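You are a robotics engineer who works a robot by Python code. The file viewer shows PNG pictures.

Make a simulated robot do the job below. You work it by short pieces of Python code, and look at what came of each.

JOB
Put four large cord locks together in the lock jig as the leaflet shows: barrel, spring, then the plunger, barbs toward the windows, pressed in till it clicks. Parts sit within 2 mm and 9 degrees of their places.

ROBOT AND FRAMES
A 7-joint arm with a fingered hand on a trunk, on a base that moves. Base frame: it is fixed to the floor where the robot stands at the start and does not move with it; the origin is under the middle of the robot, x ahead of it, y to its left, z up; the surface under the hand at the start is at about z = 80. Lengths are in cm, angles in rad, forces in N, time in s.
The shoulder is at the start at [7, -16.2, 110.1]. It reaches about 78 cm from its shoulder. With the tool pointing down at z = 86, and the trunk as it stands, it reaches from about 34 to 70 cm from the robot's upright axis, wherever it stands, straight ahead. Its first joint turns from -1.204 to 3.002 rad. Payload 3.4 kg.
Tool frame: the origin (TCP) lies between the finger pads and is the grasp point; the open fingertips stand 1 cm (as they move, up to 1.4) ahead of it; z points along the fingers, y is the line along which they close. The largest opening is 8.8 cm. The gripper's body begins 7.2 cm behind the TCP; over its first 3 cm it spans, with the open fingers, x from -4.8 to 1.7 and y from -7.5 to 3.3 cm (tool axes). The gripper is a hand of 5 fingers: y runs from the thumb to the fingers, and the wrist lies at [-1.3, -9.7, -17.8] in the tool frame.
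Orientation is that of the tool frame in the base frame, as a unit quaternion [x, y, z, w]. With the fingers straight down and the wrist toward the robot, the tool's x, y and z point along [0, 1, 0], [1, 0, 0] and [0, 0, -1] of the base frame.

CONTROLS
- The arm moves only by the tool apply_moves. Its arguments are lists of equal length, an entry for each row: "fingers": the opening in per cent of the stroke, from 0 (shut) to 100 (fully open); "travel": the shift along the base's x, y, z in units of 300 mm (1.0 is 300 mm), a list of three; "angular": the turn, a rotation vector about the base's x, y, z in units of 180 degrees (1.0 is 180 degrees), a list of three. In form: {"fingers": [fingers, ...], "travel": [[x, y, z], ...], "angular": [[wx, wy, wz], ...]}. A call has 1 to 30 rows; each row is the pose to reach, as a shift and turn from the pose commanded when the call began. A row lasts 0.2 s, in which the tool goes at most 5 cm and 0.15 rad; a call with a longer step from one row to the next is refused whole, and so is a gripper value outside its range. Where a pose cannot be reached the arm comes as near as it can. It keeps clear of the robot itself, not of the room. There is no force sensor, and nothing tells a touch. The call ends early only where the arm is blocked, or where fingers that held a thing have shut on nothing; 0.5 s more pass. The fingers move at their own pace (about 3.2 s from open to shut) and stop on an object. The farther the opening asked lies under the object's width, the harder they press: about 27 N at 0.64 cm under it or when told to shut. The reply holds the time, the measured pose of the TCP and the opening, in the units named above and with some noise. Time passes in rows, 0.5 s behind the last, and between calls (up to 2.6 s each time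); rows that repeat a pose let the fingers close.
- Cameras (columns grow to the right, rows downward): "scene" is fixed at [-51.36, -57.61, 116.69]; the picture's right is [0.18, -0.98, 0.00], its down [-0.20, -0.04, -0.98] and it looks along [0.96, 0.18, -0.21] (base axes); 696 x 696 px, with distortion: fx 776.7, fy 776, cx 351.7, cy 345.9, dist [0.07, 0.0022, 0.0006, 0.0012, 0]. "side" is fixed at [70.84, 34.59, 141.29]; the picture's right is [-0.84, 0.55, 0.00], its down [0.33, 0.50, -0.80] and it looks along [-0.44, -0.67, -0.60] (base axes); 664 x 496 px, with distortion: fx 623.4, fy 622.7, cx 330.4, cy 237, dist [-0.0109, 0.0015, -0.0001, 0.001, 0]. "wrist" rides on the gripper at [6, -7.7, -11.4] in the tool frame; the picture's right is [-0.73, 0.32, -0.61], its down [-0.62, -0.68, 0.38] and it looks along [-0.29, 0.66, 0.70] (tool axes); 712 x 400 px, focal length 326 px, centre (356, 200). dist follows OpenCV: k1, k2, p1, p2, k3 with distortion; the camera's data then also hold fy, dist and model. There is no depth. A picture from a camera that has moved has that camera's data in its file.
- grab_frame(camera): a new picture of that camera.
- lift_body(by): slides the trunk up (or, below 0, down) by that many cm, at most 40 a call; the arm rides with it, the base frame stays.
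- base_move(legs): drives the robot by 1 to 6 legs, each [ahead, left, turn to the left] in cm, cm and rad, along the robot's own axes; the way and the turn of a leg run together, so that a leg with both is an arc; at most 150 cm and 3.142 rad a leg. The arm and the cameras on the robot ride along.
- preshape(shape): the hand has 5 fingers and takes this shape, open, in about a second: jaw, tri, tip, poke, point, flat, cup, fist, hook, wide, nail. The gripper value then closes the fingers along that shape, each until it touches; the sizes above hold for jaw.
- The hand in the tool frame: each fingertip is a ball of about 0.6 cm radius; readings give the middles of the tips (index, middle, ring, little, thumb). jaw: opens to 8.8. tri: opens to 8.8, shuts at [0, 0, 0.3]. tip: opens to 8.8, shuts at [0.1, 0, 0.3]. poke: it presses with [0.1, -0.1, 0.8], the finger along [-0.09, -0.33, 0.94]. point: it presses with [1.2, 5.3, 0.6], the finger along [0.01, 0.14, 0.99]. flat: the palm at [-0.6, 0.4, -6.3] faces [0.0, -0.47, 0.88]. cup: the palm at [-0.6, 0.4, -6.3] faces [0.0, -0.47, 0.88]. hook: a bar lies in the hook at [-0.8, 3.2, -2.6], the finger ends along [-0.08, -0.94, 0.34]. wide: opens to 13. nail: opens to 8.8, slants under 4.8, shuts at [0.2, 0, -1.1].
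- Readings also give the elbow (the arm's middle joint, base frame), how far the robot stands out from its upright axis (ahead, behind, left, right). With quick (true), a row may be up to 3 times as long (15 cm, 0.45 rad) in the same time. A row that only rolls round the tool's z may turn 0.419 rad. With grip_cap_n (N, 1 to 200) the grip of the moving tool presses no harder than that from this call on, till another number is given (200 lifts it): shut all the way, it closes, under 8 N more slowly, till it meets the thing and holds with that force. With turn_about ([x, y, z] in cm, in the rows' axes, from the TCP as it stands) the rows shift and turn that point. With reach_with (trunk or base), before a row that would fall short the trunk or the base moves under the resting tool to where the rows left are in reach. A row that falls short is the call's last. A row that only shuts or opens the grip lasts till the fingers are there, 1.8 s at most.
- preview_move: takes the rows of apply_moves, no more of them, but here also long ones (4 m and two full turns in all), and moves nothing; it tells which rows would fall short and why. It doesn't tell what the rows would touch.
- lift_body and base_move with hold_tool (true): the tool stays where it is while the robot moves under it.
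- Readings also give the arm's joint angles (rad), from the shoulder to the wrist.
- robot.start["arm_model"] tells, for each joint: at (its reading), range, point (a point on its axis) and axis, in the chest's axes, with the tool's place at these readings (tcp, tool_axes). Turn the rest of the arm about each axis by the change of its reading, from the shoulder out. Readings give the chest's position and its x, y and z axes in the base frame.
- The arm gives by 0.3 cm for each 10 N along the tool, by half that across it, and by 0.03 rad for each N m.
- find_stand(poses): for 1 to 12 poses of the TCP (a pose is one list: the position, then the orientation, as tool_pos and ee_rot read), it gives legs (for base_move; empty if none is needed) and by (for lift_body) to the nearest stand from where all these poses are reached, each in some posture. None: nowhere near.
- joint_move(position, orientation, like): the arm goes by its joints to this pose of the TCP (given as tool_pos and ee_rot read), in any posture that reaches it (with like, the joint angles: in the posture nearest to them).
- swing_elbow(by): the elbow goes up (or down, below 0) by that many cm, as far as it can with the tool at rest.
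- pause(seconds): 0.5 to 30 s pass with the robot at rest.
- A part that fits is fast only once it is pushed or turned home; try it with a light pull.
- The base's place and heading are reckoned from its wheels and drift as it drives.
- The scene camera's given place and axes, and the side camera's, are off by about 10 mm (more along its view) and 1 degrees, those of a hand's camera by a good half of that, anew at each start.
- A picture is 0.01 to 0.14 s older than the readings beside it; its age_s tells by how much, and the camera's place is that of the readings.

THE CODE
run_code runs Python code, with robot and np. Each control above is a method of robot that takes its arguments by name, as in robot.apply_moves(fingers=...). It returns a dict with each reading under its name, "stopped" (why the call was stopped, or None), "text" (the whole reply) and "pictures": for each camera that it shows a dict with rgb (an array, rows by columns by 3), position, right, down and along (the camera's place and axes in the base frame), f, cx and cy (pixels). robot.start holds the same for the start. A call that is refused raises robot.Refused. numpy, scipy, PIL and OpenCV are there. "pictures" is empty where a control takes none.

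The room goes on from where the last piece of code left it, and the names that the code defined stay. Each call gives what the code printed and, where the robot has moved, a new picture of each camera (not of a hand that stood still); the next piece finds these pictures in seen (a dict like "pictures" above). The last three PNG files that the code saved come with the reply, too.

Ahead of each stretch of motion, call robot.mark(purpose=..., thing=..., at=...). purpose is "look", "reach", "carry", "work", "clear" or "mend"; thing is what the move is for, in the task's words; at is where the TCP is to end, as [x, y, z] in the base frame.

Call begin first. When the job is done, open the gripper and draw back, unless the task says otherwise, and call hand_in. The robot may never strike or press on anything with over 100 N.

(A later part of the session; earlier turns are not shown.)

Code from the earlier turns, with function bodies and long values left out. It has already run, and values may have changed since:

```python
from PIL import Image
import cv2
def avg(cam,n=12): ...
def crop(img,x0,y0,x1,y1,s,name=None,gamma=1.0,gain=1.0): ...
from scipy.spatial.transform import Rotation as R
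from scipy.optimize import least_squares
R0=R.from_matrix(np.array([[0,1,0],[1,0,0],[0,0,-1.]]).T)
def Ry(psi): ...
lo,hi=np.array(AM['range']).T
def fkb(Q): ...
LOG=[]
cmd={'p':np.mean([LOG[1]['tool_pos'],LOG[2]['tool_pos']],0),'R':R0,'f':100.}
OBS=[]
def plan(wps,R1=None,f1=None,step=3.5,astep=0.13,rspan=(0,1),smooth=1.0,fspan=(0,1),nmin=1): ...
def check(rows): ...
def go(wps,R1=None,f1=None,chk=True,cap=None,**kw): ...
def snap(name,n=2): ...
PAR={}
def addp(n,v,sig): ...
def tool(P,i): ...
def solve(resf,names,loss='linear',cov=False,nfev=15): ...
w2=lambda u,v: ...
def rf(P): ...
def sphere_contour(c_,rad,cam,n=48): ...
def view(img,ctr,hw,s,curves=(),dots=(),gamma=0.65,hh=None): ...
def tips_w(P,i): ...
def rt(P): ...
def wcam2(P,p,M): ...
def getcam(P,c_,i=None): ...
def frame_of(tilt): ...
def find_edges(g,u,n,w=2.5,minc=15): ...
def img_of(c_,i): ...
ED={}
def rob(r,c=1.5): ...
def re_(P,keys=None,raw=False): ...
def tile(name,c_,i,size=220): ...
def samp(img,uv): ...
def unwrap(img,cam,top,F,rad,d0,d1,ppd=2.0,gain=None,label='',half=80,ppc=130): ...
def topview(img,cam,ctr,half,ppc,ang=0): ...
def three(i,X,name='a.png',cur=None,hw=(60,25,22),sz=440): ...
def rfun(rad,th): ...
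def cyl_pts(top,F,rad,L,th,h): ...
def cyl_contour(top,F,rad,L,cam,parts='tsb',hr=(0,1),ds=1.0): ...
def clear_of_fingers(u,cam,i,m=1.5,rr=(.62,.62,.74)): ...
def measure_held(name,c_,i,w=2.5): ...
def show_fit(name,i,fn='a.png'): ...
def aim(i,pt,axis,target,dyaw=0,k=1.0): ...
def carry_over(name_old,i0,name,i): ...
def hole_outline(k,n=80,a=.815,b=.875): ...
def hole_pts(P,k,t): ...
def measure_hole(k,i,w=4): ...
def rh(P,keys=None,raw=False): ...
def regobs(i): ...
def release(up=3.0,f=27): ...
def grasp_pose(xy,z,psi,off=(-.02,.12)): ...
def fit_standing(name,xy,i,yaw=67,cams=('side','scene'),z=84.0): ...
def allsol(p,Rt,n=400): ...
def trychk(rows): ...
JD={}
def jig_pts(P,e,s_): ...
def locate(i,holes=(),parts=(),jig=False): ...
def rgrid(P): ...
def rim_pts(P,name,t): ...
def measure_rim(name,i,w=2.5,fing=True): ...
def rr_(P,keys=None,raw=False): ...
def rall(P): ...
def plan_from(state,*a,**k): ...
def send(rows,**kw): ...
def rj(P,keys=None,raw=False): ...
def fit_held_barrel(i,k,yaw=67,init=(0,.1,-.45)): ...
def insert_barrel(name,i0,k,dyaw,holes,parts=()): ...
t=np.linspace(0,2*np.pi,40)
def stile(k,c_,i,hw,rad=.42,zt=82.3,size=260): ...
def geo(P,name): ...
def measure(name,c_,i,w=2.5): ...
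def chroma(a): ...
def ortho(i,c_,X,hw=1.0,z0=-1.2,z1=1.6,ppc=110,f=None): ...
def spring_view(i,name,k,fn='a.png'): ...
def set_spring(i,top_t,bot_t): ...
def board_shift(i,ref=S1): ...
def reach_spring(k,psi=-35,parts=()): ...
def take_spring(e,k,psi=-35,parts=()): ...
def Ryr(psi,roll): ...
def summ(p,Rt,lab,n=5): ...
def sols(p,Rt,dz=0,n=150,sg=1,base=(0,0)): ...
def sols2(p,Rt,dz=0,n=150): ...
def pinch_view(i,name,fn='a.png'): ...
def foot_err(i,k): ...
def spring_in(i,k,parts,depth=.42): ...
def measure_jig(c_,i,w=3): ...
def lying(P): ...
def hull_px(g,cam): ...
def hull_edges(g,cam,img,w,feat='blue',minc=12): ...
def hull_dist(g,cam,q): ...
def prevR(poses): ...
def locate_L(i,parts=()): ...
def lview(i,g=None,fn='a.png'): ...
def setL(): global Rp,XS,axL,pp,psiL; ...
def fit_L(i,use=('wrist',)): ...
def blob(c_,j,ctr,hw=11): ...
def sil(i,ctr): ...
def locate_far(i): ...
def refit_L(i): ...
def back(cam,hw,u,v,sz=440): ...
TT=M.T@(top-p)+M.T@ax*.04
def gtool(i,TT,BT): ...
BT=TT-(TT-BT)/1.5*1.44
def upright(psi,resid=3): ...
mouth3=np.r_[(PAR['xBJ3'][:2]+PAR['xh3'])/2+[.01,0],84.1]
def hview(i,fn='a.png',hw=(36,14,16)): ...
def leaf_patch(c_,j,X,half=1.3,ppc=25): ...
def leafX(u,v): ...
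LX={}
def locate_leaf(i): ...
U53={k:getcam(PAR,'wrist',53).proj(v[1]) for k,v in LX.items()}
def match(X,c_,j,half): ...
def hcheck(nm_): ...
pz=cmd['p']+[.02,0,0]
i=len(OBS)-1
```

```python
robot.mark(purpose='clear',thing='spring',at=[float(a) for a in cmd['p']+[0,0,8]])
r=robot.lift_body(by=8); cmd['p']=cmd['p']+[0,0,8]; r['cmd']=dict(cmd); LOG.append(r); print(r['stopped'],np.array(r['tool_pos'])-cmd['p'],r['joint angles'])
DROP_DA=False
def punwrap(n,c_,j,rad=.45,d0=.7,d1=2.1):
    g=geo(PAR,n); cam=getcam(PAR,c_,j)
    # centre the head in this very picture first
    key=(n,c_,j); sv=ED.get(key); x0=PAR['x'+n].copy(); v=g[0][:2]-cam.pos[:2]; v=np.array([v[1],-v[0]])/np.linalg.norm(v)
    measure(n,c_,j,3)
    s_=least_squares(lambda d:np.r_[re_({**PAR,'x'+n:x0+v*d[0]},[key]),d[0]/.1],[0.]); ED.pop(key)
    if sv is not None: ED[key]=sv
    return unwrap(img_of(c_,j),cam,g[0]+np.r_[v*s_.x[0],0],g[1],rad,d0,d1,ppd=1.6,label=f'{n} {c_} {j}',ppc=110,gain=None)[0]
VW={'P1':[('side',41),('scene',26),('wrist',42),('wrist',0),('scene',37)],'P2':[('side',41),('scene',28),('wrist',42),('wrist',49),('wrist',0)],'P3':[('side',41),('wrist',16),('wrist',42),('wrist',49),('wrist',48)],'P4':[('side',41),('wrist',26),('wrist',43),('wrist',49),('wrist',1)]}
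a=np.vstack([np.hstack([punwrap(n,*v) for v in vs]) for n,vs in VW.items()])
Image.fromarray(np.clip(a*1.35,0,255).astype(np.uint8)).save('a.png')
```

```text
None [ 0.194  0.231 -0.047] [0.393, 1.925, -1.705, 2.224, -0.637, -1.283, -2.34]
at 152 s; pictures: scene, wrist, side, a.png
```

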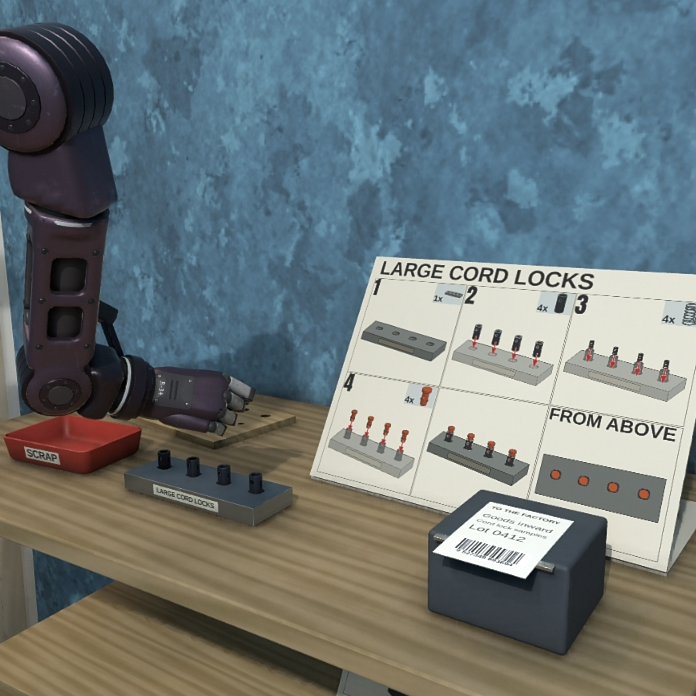

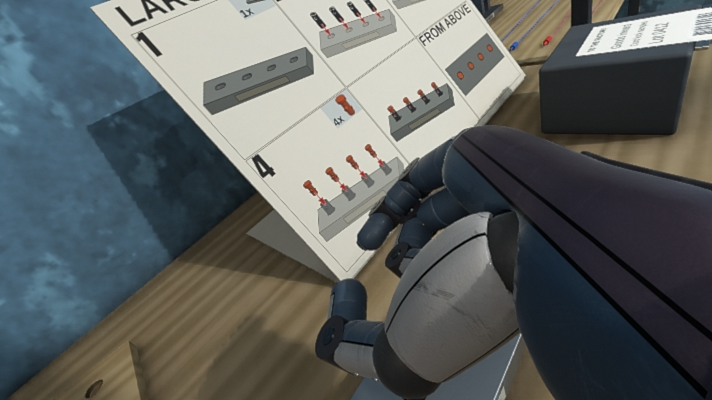

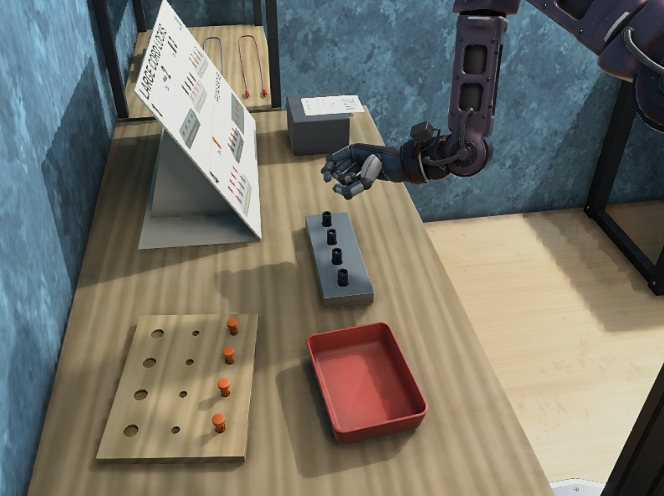

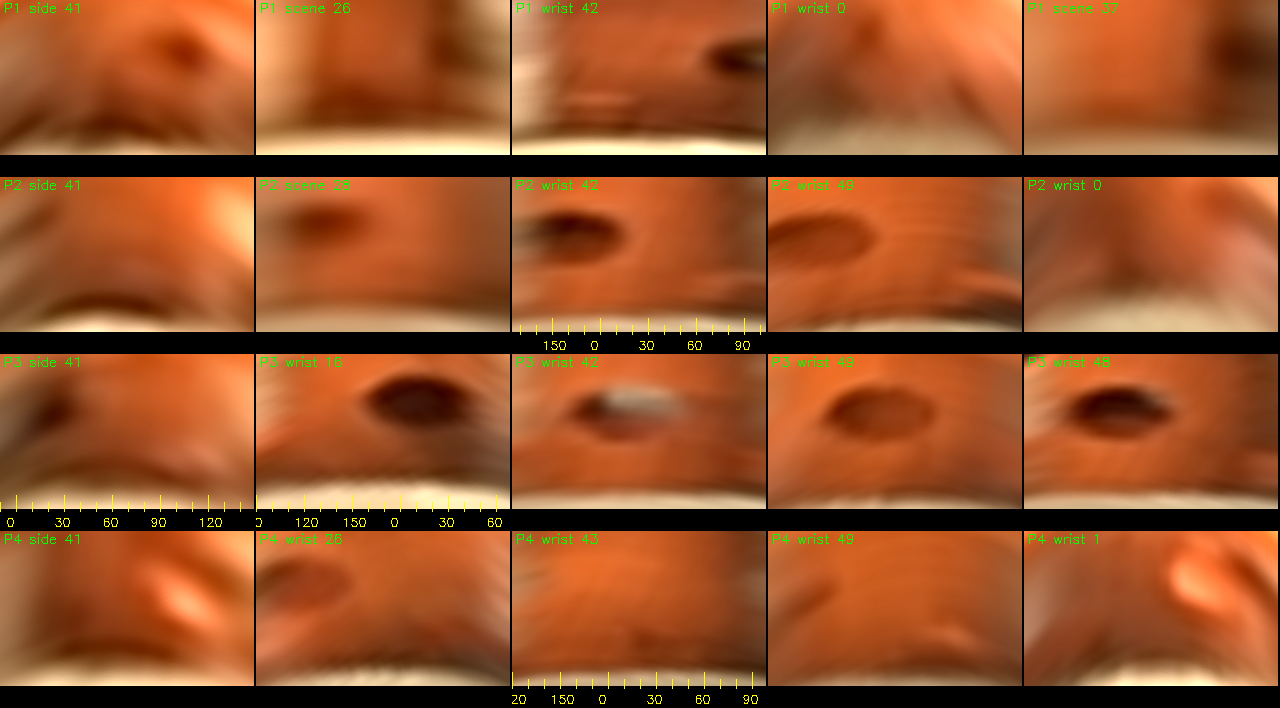

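```python
def punwrap(n,c_,j,rad=.45,d0=.8,d1=2.0):
    g=geo(PAR,n); cam=getcam(PAR,c_,j)
    key=(n,c_,j); sv=ED.get(key); x0=PAR['x'+n].copy(); v=g[0][:2]-cam.pos[:2]; v=np.array([v[1],-v[0]])/np.linalg.norm(v)
    measure(n,c_,j,3)
    s_=least_squares(lambda d:np.r_[re_({**PAR,'x'+n:x0+v*d[0]},[key]),d[0]/.1],[0.]); ED.pop(key)
    if sv is not None: ED[key]=sv
    return unwrap(img_of(c_,j),cam,g[0]+np.r_[v*s_.x[0],0],g[1],rad,d0,d1,ppd=2,label=f'{n} {c_} {j}',ppc=100,gain=None)[0]
VW={'P1':[('side',None),('scene',None),('wrist',42),('wrist',19)],'P2':[('scene',None),('wrist',42),('wrist',49),('wrist',31)],'P3':[('wrist',16),('wrist',42),('wrist',49),('wrist',48)],'P4':[('side',None),('wrist',26),('wrist',44),('wrist',1)]}
VW['P2'][3]=('scene',28); VW['P1'][3]=('side',41)
a=np.vstack([np.hstack([punwrap(n,*v) for v in vs]) for n,vs in VW.items()])
Image.fromarray(np.clip(a*1.35,0,255).astype(np.uint8)).save('a.png')
snap('up',3); i=len(OBS)-1; regobs(i)
for k in (1,2,3,4): fit_standing(f'BT{k}',PAR[f'xh{k}'],i)
for c_ in ('side','scene'):
    measure_jig(c_,i); print(c_,{k[0]:(float(np.mean(rj(PAR,[k],True)[0]).round(2)),float(np.mean(rj(PAR,[(k[0],c_,None)],True)[0]).round(2)) if (k[0],c_,None) in JD else None) for k in JD if k[1:]==(c_,i)})
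Image.fromarray(np.hstack([crop(img_of('side',j),300,205,385,312,4,gamma=.7) for j in (30-11,i)])).save('b.png')
```

```text
57 up tcp from cam - cmd [ 0.234  0.237 -0.132] [-0.001  0.004  0.001]
BT1 [ 33.189 -20.774  84.113   0.004  -0.01 ] [0.026 0.022 0.018 0.023 0.02 ]
BT2 [ 31.285 -25.172  84.104   0.005  -0.003] [0.027 0.022 0.018 0.023 0.019]
BT3 [ 29.364 -29.607  84.076   0.007   0.004] [0.028 0.021 0.02  0.024 0.019]
BT4 [ 27.448 -33.966  84.073   0.011  -0.004] [0.028 0.02  0.019 0.024 0.018]
side {('jA', 'jB'): (-0.2, -0.2), ('jB', 'jC'): (0.08, 0.01)}
scene {('jC', 'jD'): (-0.4, -0.03), ('jD', 'jA'): (-0.34, -0.06)}
at 152 s; pictures: a.png, b.png
```

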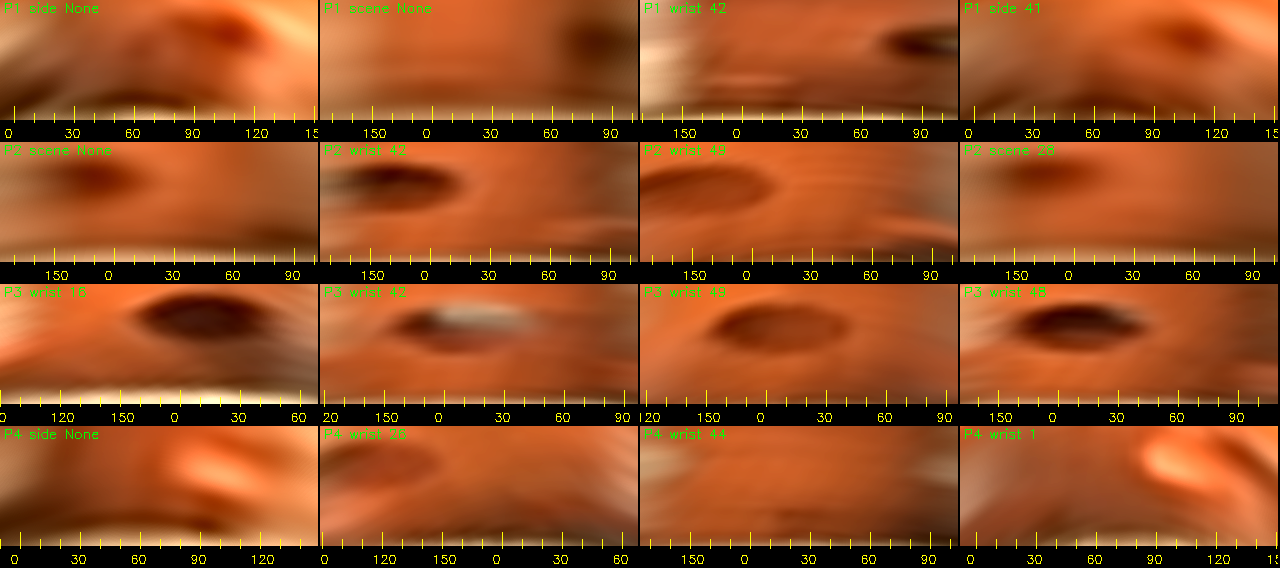

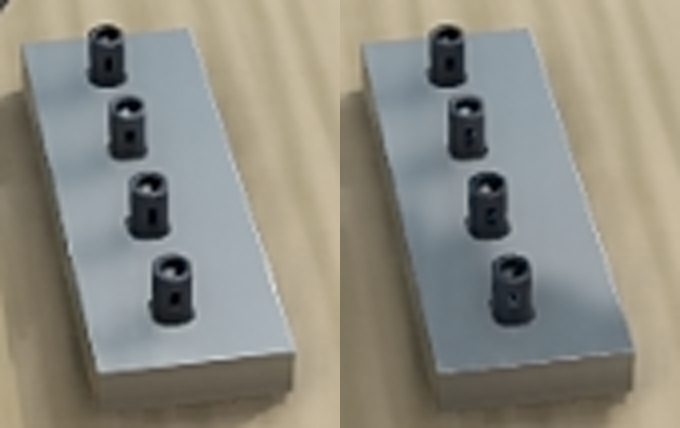

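```python
import inspect
for c_ in ('side','scene','wrist'):
    g=robot.grab_frame(camera=c_)['pictures'][c_]
    Image.fromarray(crop(g['rgb'],0,0,g['rgb'].shape[1],g['rgb'].shape[0],1.5,gamma=0.8)).save(c_+'.png')
print({k:PAR[k] for k in PAR if k.startswith('dim') or k.startswith('xP') or k=='zs'})
```

```text
{'xP1': array([57.931, -8.424]), 'xP2': array([ 55.309, -12.667]), 'xP3': array([ 52.685, -16.908]), 'xP4': array([ 50.061, -21.162]), 'zs': array([82.141, 81.077, 83.118, 83.82 ]), 'dimB': array([0.749, 0.69 , 3.139]), 'dimP': array([ 0.717, 83.21 ,  0.35 ,  0.46 ]), 'dimH': array([0.804, 0.875, 2.897]), 'dimR': array([0.507, 0.045]), 'dimS': array([ 0.418, 82.21 ,  1.52 ])}
at 152 s; pictures: side.png, scene.png, wrist.png
```

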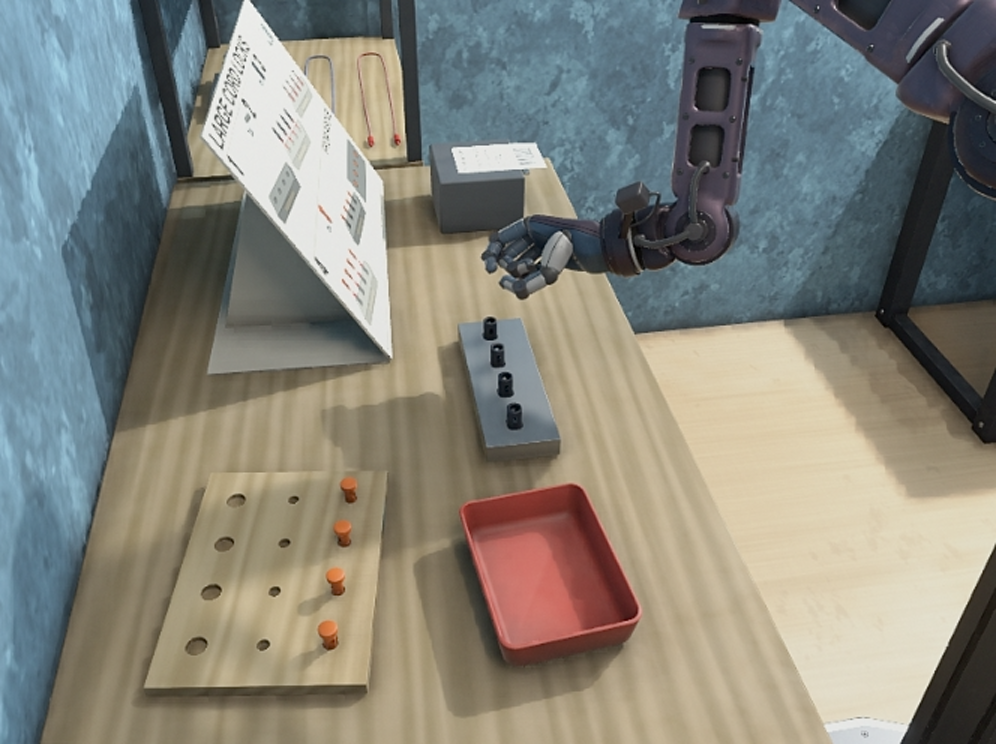

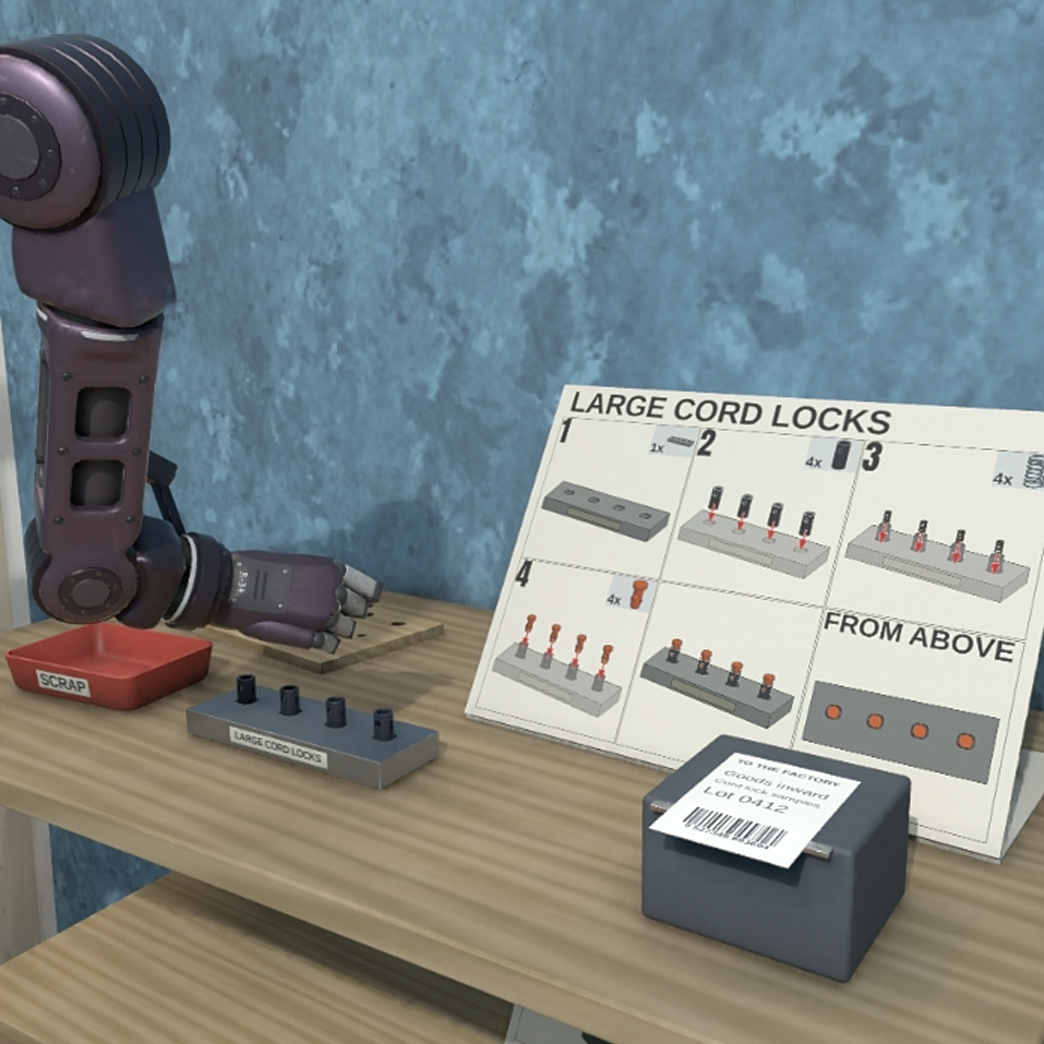

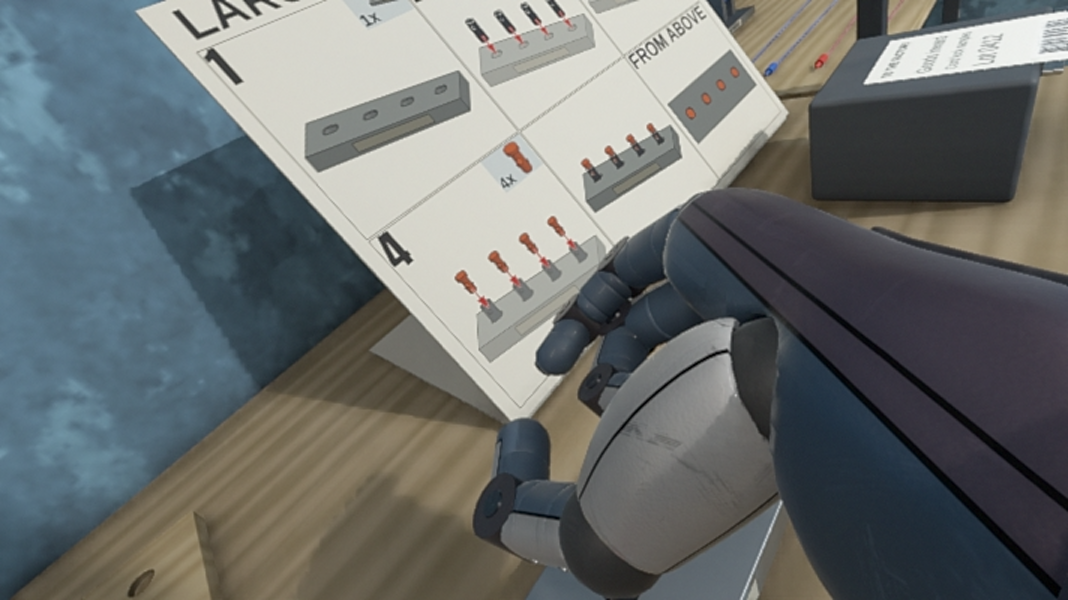

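```python
w=avg('wrist',8); s=avg('scene',8)
a=crop(w['rgb'],325,85,365,130,14)
b=crop(s['rgb'],405,375,445,420,14)
Image.fromarray(np.hstack([a,b])).save('a.png')
a=crop(w['rgb'],380,75,460,145,9); b=crop(s['rgb'],425,418,535,488,9)
Image.fromarray(np.hstack([a,b])).save('b.png')
a=crop(w['rgb'],295,138,405,238,7); b=crop(s['rgb'],322,395,422,495,7)
Image.fromarray(np.hstack([a,b])).save('c.png')
print(w['rgb'].dtype)
```

```text
float32
at 152 s; pictures: a.png, b.png, c.png
```

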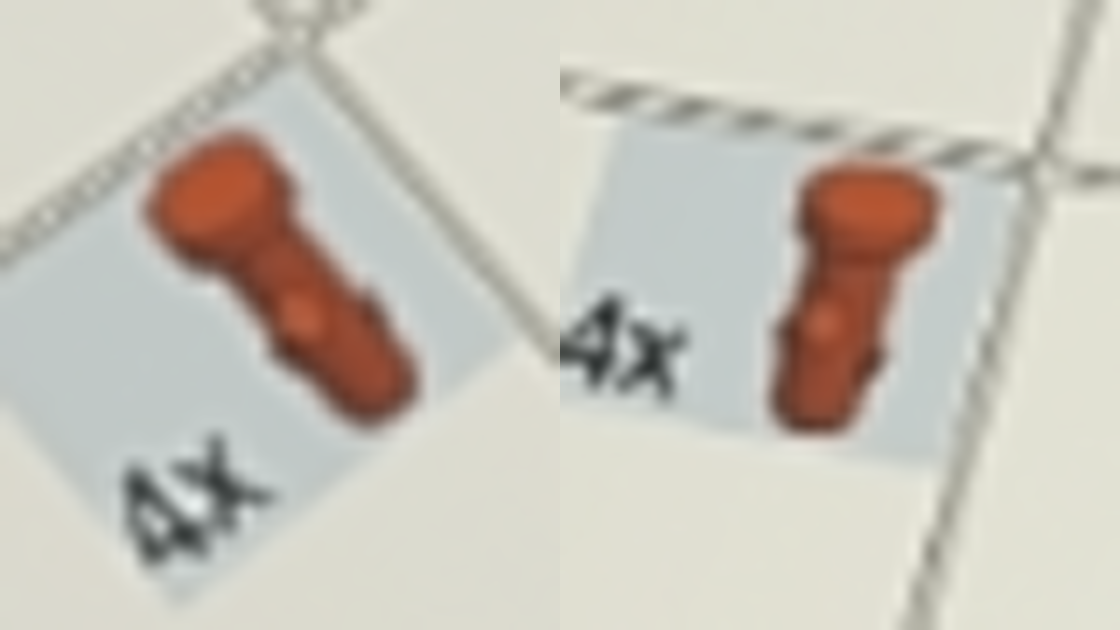

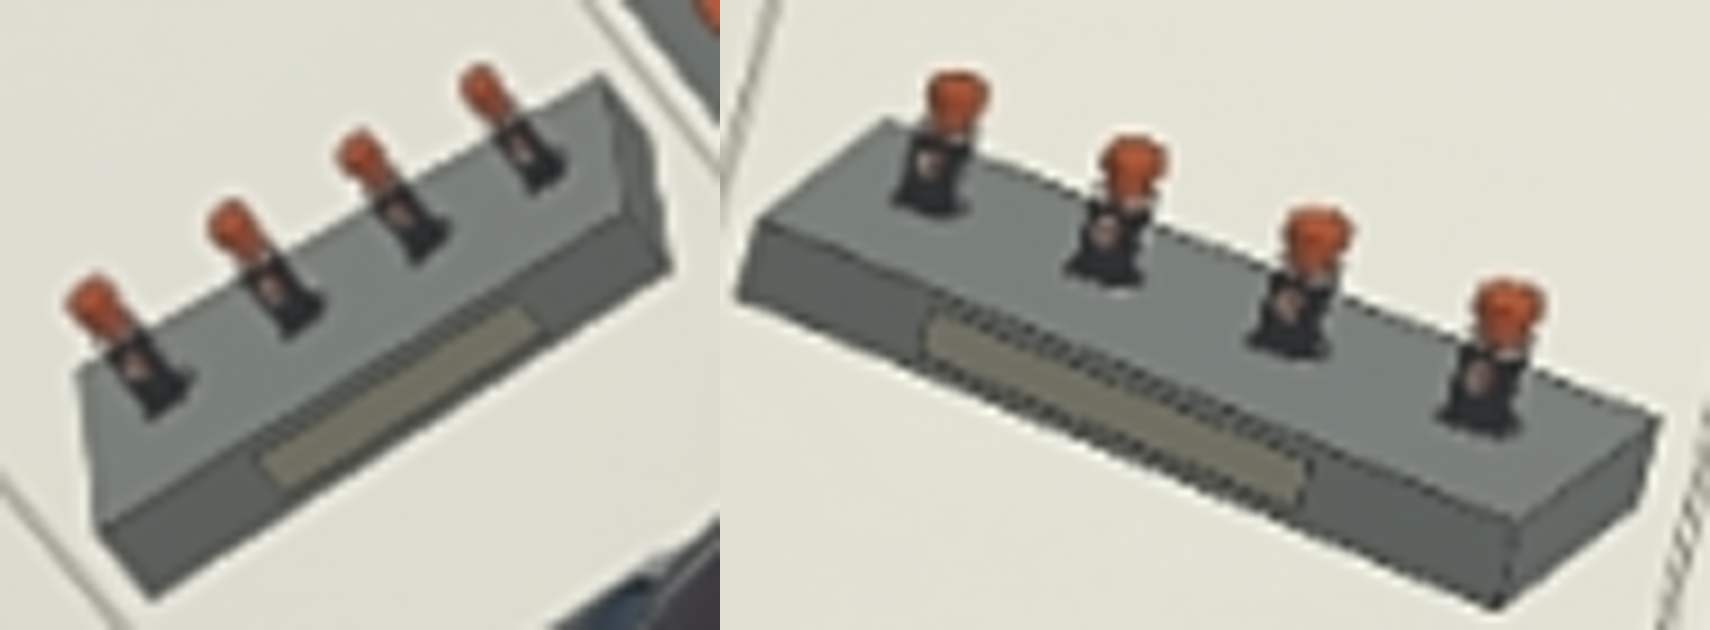

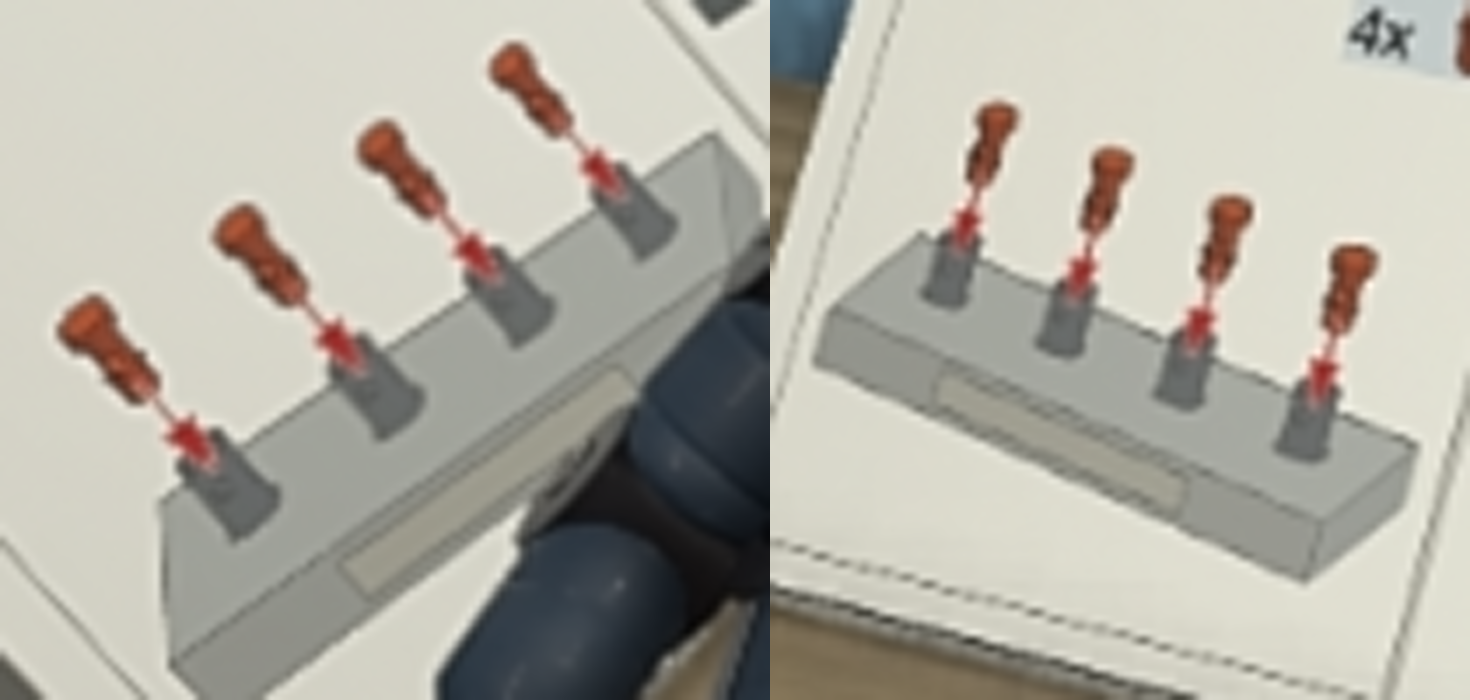

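```python
print(lo,hi)
r=LOG[-1]; print(r['text'])
for r in LOG[-14:]:
    print(r['t'],np.round(r['tool_pos'],1),np.round((R.from_quat(r['ee_rot'])*R0.inv()).as_euler('ZXY',degrees=True)),np.round(r['joint angles'],2))
print()
for r in LOG:
    if r['tool_pos'][0]>45 and r['tool_pos'][2]<85: print(r['t'],np.round(r['tool_pos'],1),np.round((R.from_quat(r['ee_rot'])*R0.inv()).as_euler('ZXY',degrees=True)),np.round(r['joint angles'],2),r['finger_gap'])
```

```text
[-1.152 -0.401 -2.566  0.035 -2.862 -1.414 -3.002] [2.967 2.566 2.566 2.513 2.862 1.414 3.002]
t: 151.9
tool_pos: [29.9, -30.01, 91.87]
ee_rot: [0.855, -0.025, 0.517, 0.042]
finger_gap: 1.76
shape: nail
fingertips: [[0.19, 1.46, -1.02], [-0.83, -0.31, -3.92], [-2.15, -0.67, -4.69], [-3.0, -0.69, -5.2], [0.24, -1.44, -1.19]]
joint angles: [0.393, 1.925, -1.705, 2.224, -0.637, -1.283, -2.34]
elbow: [7.44, -23.19, 123.49]
trunk travel left (down, up): [-64.8, 29.2]
robot x, y, heading: [3.94, 22.8, -0.005]
stands out: [26.2, 26.1, 26.1, 57.4]
chest position: [3.79, 22.43, 116.02]
chest axes: [[1.0, -0.0004, 0.0005], [0.0004, 1.0, 0.0027], [-0.0005, -0.0027, 1.0]]
130.7 [ 43.1 -32.6  80.6] [ 42. -27.  -0.] [-0.32  1.9  -0.63  1.46 -2.64 -0.45 -2.62]
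131.6 [ 43.3 -32.4  79.9] [ 40. -27.  -0.] [-0.32  1.88 -0.62  1.47 -2.64 -0.4  -2.62]
133.4 [ 43.4 -32.4  80. ] [ 40. -27.  -0.] [-0.33  1.88 -0.61  1.47 -2.64 -0.4  -2.62]
134.4 [ 43.4 -32.4  80.8] [ 40. -27.  -0.] [-0.3   1.91 -0.64  1.48 -2.63 -0.41 -2.61]
135.8 [ 43.4 -32.5  81.8] [ 40. -27.  -0.] [-0.28  1.94 -0.67  1.5  -2.62 -0.42 -2.6 ]
139.9 [ 37.7 -28.9  87.5] [-25.  12.   0.] [-0.12  2.26 -0.97  1.85 -1.99 -0.26 -1.83]
144.3 [ 29.7 -30.   85.9] [-90.  62.  -5.] [ 0.38  2.   -1.67  2.27 -0.62 -1.25 -2.34]
146.3 [ 30.  -29.9  84.7] [-90.  62.  -5.] [ 0.38  1.95 -1.68  2.24 -0.62 -1.27 -2.35]
146.7 [ 30.  -30.   84.5] [-90.  62.  -5.] [ 0.38  1.95 -1.68  2.24 -0.63 -1.27 -2.34]
147.4 [ 29.7 -30.1  84.5] [-90.  62.  -5.] [ 0.38  1.95 -1.69  2.24 -0.64 -1.27 -2.33]
148.1 [ 29.7 -30.1  84.4] [-90.  62.  -5.] [ 0.38  1.94 -1.69  2.23 -0.63 -1.28 -2.34]
149.0 [ 29.8 -29.9  84.2] [-90.  62.  -6.] [ 0.37  1.94 -1.69  2.23 -0.64 -1.28 -2.34]
150.4 [ 29.8 -29.9  84.1] [-90.  62.  -6.] [ 0.37  1.94 -1.69  2.23 -0.63 -1.28 -2.34]
151.9 [ 29.9 -30.   91.9] [-90.  62.  -6.] [ 0.39  1.92 -1.7   2.22 -0.64 -1.28 -2.34]

15.2 [ 58.7 -26.3  83.4] [-42.   0.   0.] [ 1.56  1.08 -2.13  1.21 -2.1   0.7  -1.83] 1.06
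27.9 [ 61.3 -22.   83.5] [-52.   0.   0.] [ 1.4   0.97 -1.83  1.18 -2.22  0.97 -1.66] 2.35
29.5 [ 61.3 -22.   83.4] [-52.   0.   0.] [ 1.39  0.97 -1.83  1.18 -2.22  0.97 -1.66] 0.68
47.5 [ 66.6 -13.5  83.6] [-6.  0.  0.] [ 1.3   0.88 -1.63  1.07 -1.89  0.65 -2.66] 2.51
49.4 [ 66.4 -13.7  83.4] [-6.  0.  0.] [ 1.3   0.89 -1.63  1.07 -1.89  0.65 -2.66] 0.75
61.6 [ 63.9 -18.   83.6] [-70.   0.  -0.] [ 1.38  0.74 -1.79  0.99 -2.19  1.22 -1.41] 2.46
63.2 [ 63.9 -17.8  83.5] [-70.   0.  -0.] [ 1.38  0.74 -1.79  0.99 -2.19  1.22 -1.41] 0.82
75.8 [ 54.4 -23.7  83.9] [-35.   0.   0.] [ 1.43  1.26 -1.91  1.5  -2.29  0.78 -1.85] 1.93
77.9 [ 54.6 -23.8  82.2] [-35.   0.  -0.] [ 1.39  1.24 -1.91  1.48 -2.33  0.74 -1.81] 0.51
88.3 [ 57.1 -19.4  82.2] [-35.   0.   0.] [ 1.46  1.12 -1.99  1.48 -2.34  0.81 -1.69] 2.26
90.1 [ 56.9 -19.6  82. ] [-35.   0.   0.] [ 1.46  1.13 -1.99  1.49 -2.34  0.81 -1.69] 1.32
96.9 [ 59.7 -15.4  84.2] [-32.  -0.   0.] [ 1.51  1.04 -1.98  1.49 -2.3   0.87 -1.71] 1.79
98.1 [ 59.7 -15.6  80.9] [-48.   0.   0.] [ 1.41  0.94 -1.96  1.4  -2.34  1.01 -1.42] 1.8
99.5 [ 59.6 -15.4  80.7] [-48.  -0.   0.] [ 1.41  0.94 -1.96  1.4  -2.34  1.01 -1.42] 0.54
100.9 [ 59.6 -15.4  82.1] [-48.  -0.   0.] [ 1.44  0.96 -1.95  1.43 -2.32  1.04 -1.44] 0.38
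111.9 [ 62.4 -11.2  80.7] [-48.   0.   0.] [ 1.42  0.8  -1.97  1.32 -2.3   1.04 -1.39] 2.03
113.6 [ 62.2 -11.2  80.7] [-48.   0.   0.] [ 1.42  0.8  -1.97  1.32 -2.3   1.04 -1.38] 0.63
at 152 s; pictures: none, as the robot has not moved
```

```python
q0=np.array(LOG[-1]['joint angles']); chest=np.array([3.88,22.55,116.05])
pt_=np.r_[PAR['xP4'],87.0]
for psi in (-80,-75):
    Q,E=allsol(pt_,Ry(psi))
    print(psi,len(Q))
    for k in np.linspace(0,len(Q)-1,14).astype(int): print(Q[k].round(2),E[k].round(0))
print(sols(pt_,Ry(-80)))
rows=plan([[36,-26,94],[46,-22,92],pt_],Ry(-80),step=2.5,astep=0.08,rspan=(0,0.8))
print(len(rows),trychk(rows))
```

```text
-80 175
[ 0.77 -0.14  0.89  1.69  2.2   1.41 -2.84] [34.  8. 95.]
[ 0.77 -0.14  0.9   1.69  2.2   1.41 -2.84] [34.  9. 95.]
[ 0.77 -0.14  0.9   1.69 -0.94 -1.41  0.3 ] [34.  9. 95.]
[ 1.   -0.27  1.22  1.69  2.02  1.15 -3.  ] [ 37.  12. 100.]
[ 1.65  1.17 -2.08  1.69  0.94 -1.41  2.1 ] [ 25. -21. 116.]
[ 1.89  1.09 -2.43  1.69 -2.11  1.29 -0.96] [ 27. -20. 119.]
[ 1.97  1.04 -2.57  1.69 -2.07  1.23 -0.92] [ 27. -19. 120.]
[ 1.97  1.04 -2.57  1.69  1.07 -1.23  2.22] [ 27. -19. 120.]
[-1.14  2.13  0.5   1.7  -2.04  1.19 -0.9 ] [ 28. -19. 121.]
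[ 1.88 -0.03  2.42  1.69  1.1   0.09 -2.99] [ 41.   5. 124.]
[ 1.92  0.02  2.48  1.69 -2.86 -0.04  0.93] [ 41.   4. 124.]
[ 1.93  0.03  2.5   1.69  2.86 -0.04  1.47] [ 41.   4. 125.]
[ 1.96  0.07  2.55  1.69  2.08 -0.08  2.21] [ 40.   3. 126.]
[-1.    2.57 -0.07  1.7  -1.78  0.7  -0.69] [ 34. -10. 128.]
-75 208
[ 0.75 -0.13  0.89  1.72  2.28  1.41 -2.94] [33.  8. 95.]
[ 0.75 -0.13  0.9   1.72  2.27  1.41 -2.94] [33.  8. 95.]
[ 0.75 -0.13  0.9   1.72 -0.87 -1.41  0.2 ] [33.  8. 95.]
[ 0.94 -0.24  1.15  1.72 -1.01 -1.22  0.05] [36. 11. 99.]
[ 1.51 -0.27  1.89  1.72 -1.28 -0.62 -0.28] [ 41.  12. 113.]
[ 1.75 -0.15  2.21  1.72 -1.35 -0.33 -0.45] [ 42.   9. 120.]
[ 1.98  1.08 -2.57  1.72 -2.12  1.2  -0.98] [ 27. -20. 120.]
[-1.15  2.08  0.55  1.72  1.02 -1.19  2.17] [ 27. -20. 120.]
[ 1.88 -0.03  2.4   1.72 -1.24 -0.12 -0.71] [ 41.   6. 123.]
[ 1.93  0.03  2.49  1.72 -0.55 -0.04 -1.47] [ 41.   4. 125.]
[1.94 0.04 2.5  1.72 2.86 0.03 1.39] [ 40.   3. 125.]
[ 1.96  0.06  2.53  1.72  0.59 -0.04 -2.65] [ 40.   3. 125.]
[-0.99  2.57 -0.1   1.72 -1.87  0.65 -0.67] [ 34. -11. 128.]
[-0.99  2.57 -0.1   1.72 -1.87  0.65 -0.67] [ 34. -11. 128.]
(0.12, array([ 1.89,  1.09, -2.44,  1.69, -2.11,  1.29, -0.96]), array([ 27., -20., 119.]))
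18 would fall short: row 12, 13, 14, 15, 16, 17, 18 (row 12: joint 2, 7 at its end (1 is at the shoulder); short by 1.0 cm and 0.052 rad; anoth
at 152 s; pictures: scene, wrist, side
```

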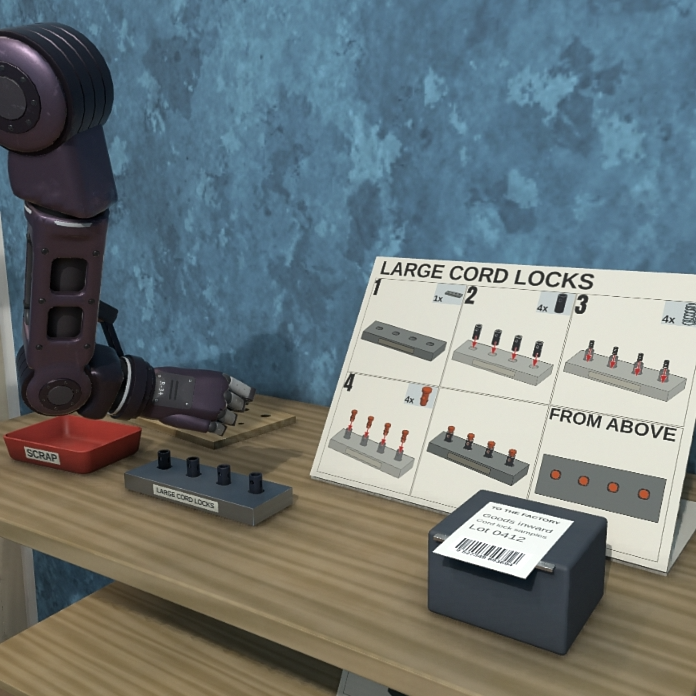

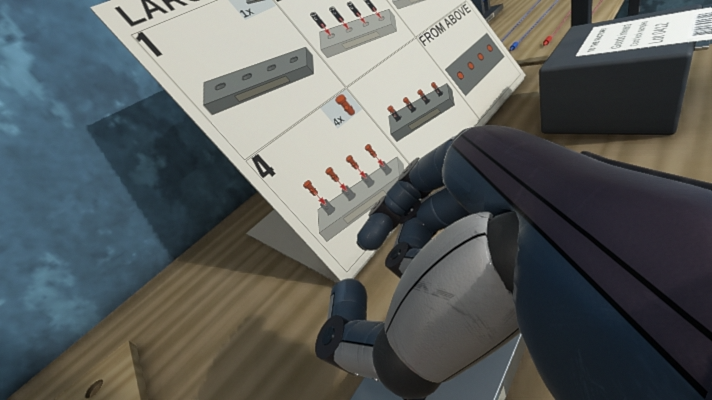

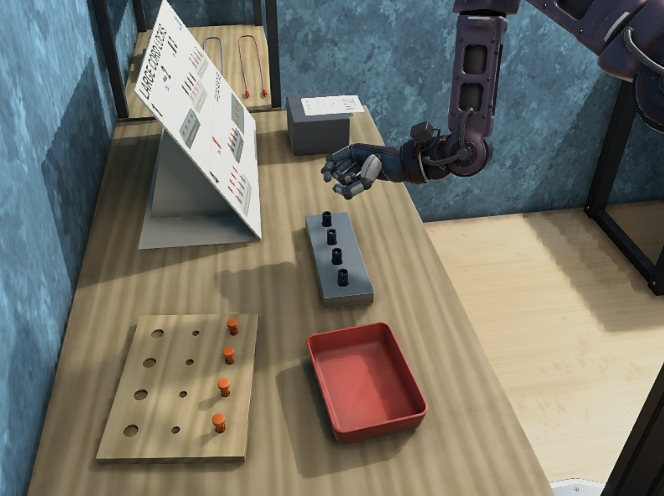

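```python
def ikn(p,Rt,q,it=60):
    Q=np.array([q],float); Mt=Rt.as_matrix()
    for _ in range(it):
        a,M,A,Pp=fkb(Q); e=np.c_[p-chest-a,20*R.from_matrix(Mt@M.transpose(0,2,1)).as_rotvec()]
        J=np.concatenate([np.cross(A,a[:,None]-Pp),20*A],2).transpose(0,2,1)
        Q=np.clip(Q+np.clip(np.einsum('nji,nj->ni',J,np.linalg.solve(J@J.transpose(0,2,1)+1*np.eye(6),e[...,None])[...,0]),-.2,.2),lo,hi)
    return Q[0],np.linalg.norm(e)
pt_=np.r_[PAR['xP2'],90.0]
q1,e=ikn(pt_,Ry(-30),[1.5,1.15,-2.0,1.7,-2.3,0.9,-1.7]); print(q1,e)
Q=q0+(q1-q0)*np.linspace(0,1,19)[:,None]; a,M,A,Pp=fkb(Q)
for k in range(len(Q)): print((a[k]+chest).round(1),np.round((R.from_matrix(M[k])*R0.inv()).as_euler('ZXY',degrees=True)),(Pp[k,3]+chest).round(0),(Pp[k,5]+chest).round(0),Q[k].round(2))
rows=[(a[k]+chest,R.from_matrix(M[k]),30) for k in range(1,len(Q))]
print(trychk(rows))
```

```text
[ 1.642  1.196 -1.955  1.827 -2.305  1.075 -1.705] 1.0997432909736563e-14
[ 29.9 -29.9  92. ] [-90.  62.  -6.] [  7. -24. 123.] [ 14. -18.  99.] [ 0.39  1.92 -1.7   2.22 -0.64 -1.28 -2.34]
[ 32.7 -26.8  90.5] [-95.  64.   8.] [  7. -24. 122.] [ 16. -18.  98.] [ 0.46  1.88 -1.72  2.2  -0.73 -1.15 -2.3 ]
[ 35.3 -23.4  89.5] [-98.  64.  21.] [  8. -24. 121.] [ 17. -18.  97.] [ 0.53  1.84 -1.73  2.18 -0.82 -1.02 -2.27]
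[ 37.4 -20.   88.7] [-99.  64.  31.] [  8. -24. 119.] [ 19. -18.  96.] [ 0.6   1.8  -1.75  2.16 -0.92 -0.89 -2.23]
[ 39.2 -16.5  88.1] [-98.  63.  39.] [  8. -24. 118.] [ 20. -17.  96.] [ 0.67  1.76 -1.76  2.14 -1.01 -0.76 -2.2 ]
[ 40.5 -13.2  87.7] [-94.  62.  44.] [  9. -25. 117.] [ 22. -17.  96.] [ 0.74  1.72 -1.77  2.11 -1.1  -0.63 -2.16]
[ 41.5 -10.2  87.2] [-88.  61.  46.] [ 10. -25. 116.] [ 24. -17.  95.] [ 0.81  1.68 -1.79  2.09 -1.19 -0.5  -2.13]
[42.1 -7.5 86.7] [-80.  60.  46.] [ 11. -25. 115.] [ 26. -16.  95.] [ 0.88  1.64 -1.8   2.07 -1.29 -0.37 -2.09]
[42.6 -5.3 86.2] [-72.  57.  44.] [ 12. -25. 114.] [ 28. -16.  96.] [ 0.95  1.6  -1.82  2.05 -1.38 -0.24 -2.06]
[42.9 -3.6 85.5] [-62.  55.  41.] [ 13. -24. 114.] [ 30. -15.  96.] [ 1.02  1.56 -1.83  2.03 -1.47 -0.1  -2.02]
[43.3 -2.6 84.8] [-53.  51.  37.] [ 14. -24. 113.] [ 32. -15.  97.] [ 1.09  1.52 -1.84  2.   -1.56  0.03 -1.99]
[43.9 -2.2 84.2] [-45.  46.  33.] [ 16. -24. 113.] [ 34. -14.  97.] [ 1.16  1.48 -1.86  1.98 -1.66  0.16 -1.95]
[44.7 -2.3 83.6] [-39.  41.  29.] [ 17. -24. 113.] [ 36. -13.  98.] [ 1.23  1.44 -1.87  1.96 -1.75  0.29 -1.92]
[45.8 -3.1 83.3] [-33.  34.  25.] [ 18. -24. 113.] [ 38. -13.  99.] [ 1.29  1.4  -1.89  1.94 -1.84  0.42 -1.88]
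[47.2 -4.4 83.4] [-30.  27.  21.] [ 20. -23. 113.] [ 40. -12. 101.] [ 1.36  1.36 -1.9   1.92 -1.93  0.55 -1.85]
[49.  -6.1 84. ] [-27.  20.  17.] [ 21. -23. 114.] [ 42. -11. 102.] [ 1.43  1.32 -1.91  1.89 -2.03  0.68 -1.81]
[51.  -8.1 85.3] [-27.  13.  12.] [ 22. -22. 114.] [ 43. -11. 104.] [ 1.5   1.28 -1.93  1.87 -2.12  0.81 -1.78]
[ 53.1 -10.4  87.2] [-27.   6.   6.] [ 24. -22. 115.] [ 45. -10. 106.] [ 1.57  1.24 -1.94  1.85 -2.21  0.94 -1.74]
[ 55.3 -12.7  90. ] [-30.   0.  -0.] [ 25. -21. 116.] [ 46.  -9. 108.] [ 1.64  1.2  -1.95  1.83 -2.31  1.07 -1.71]
ok
at 152 s; pictures: scene, wrist, side
```

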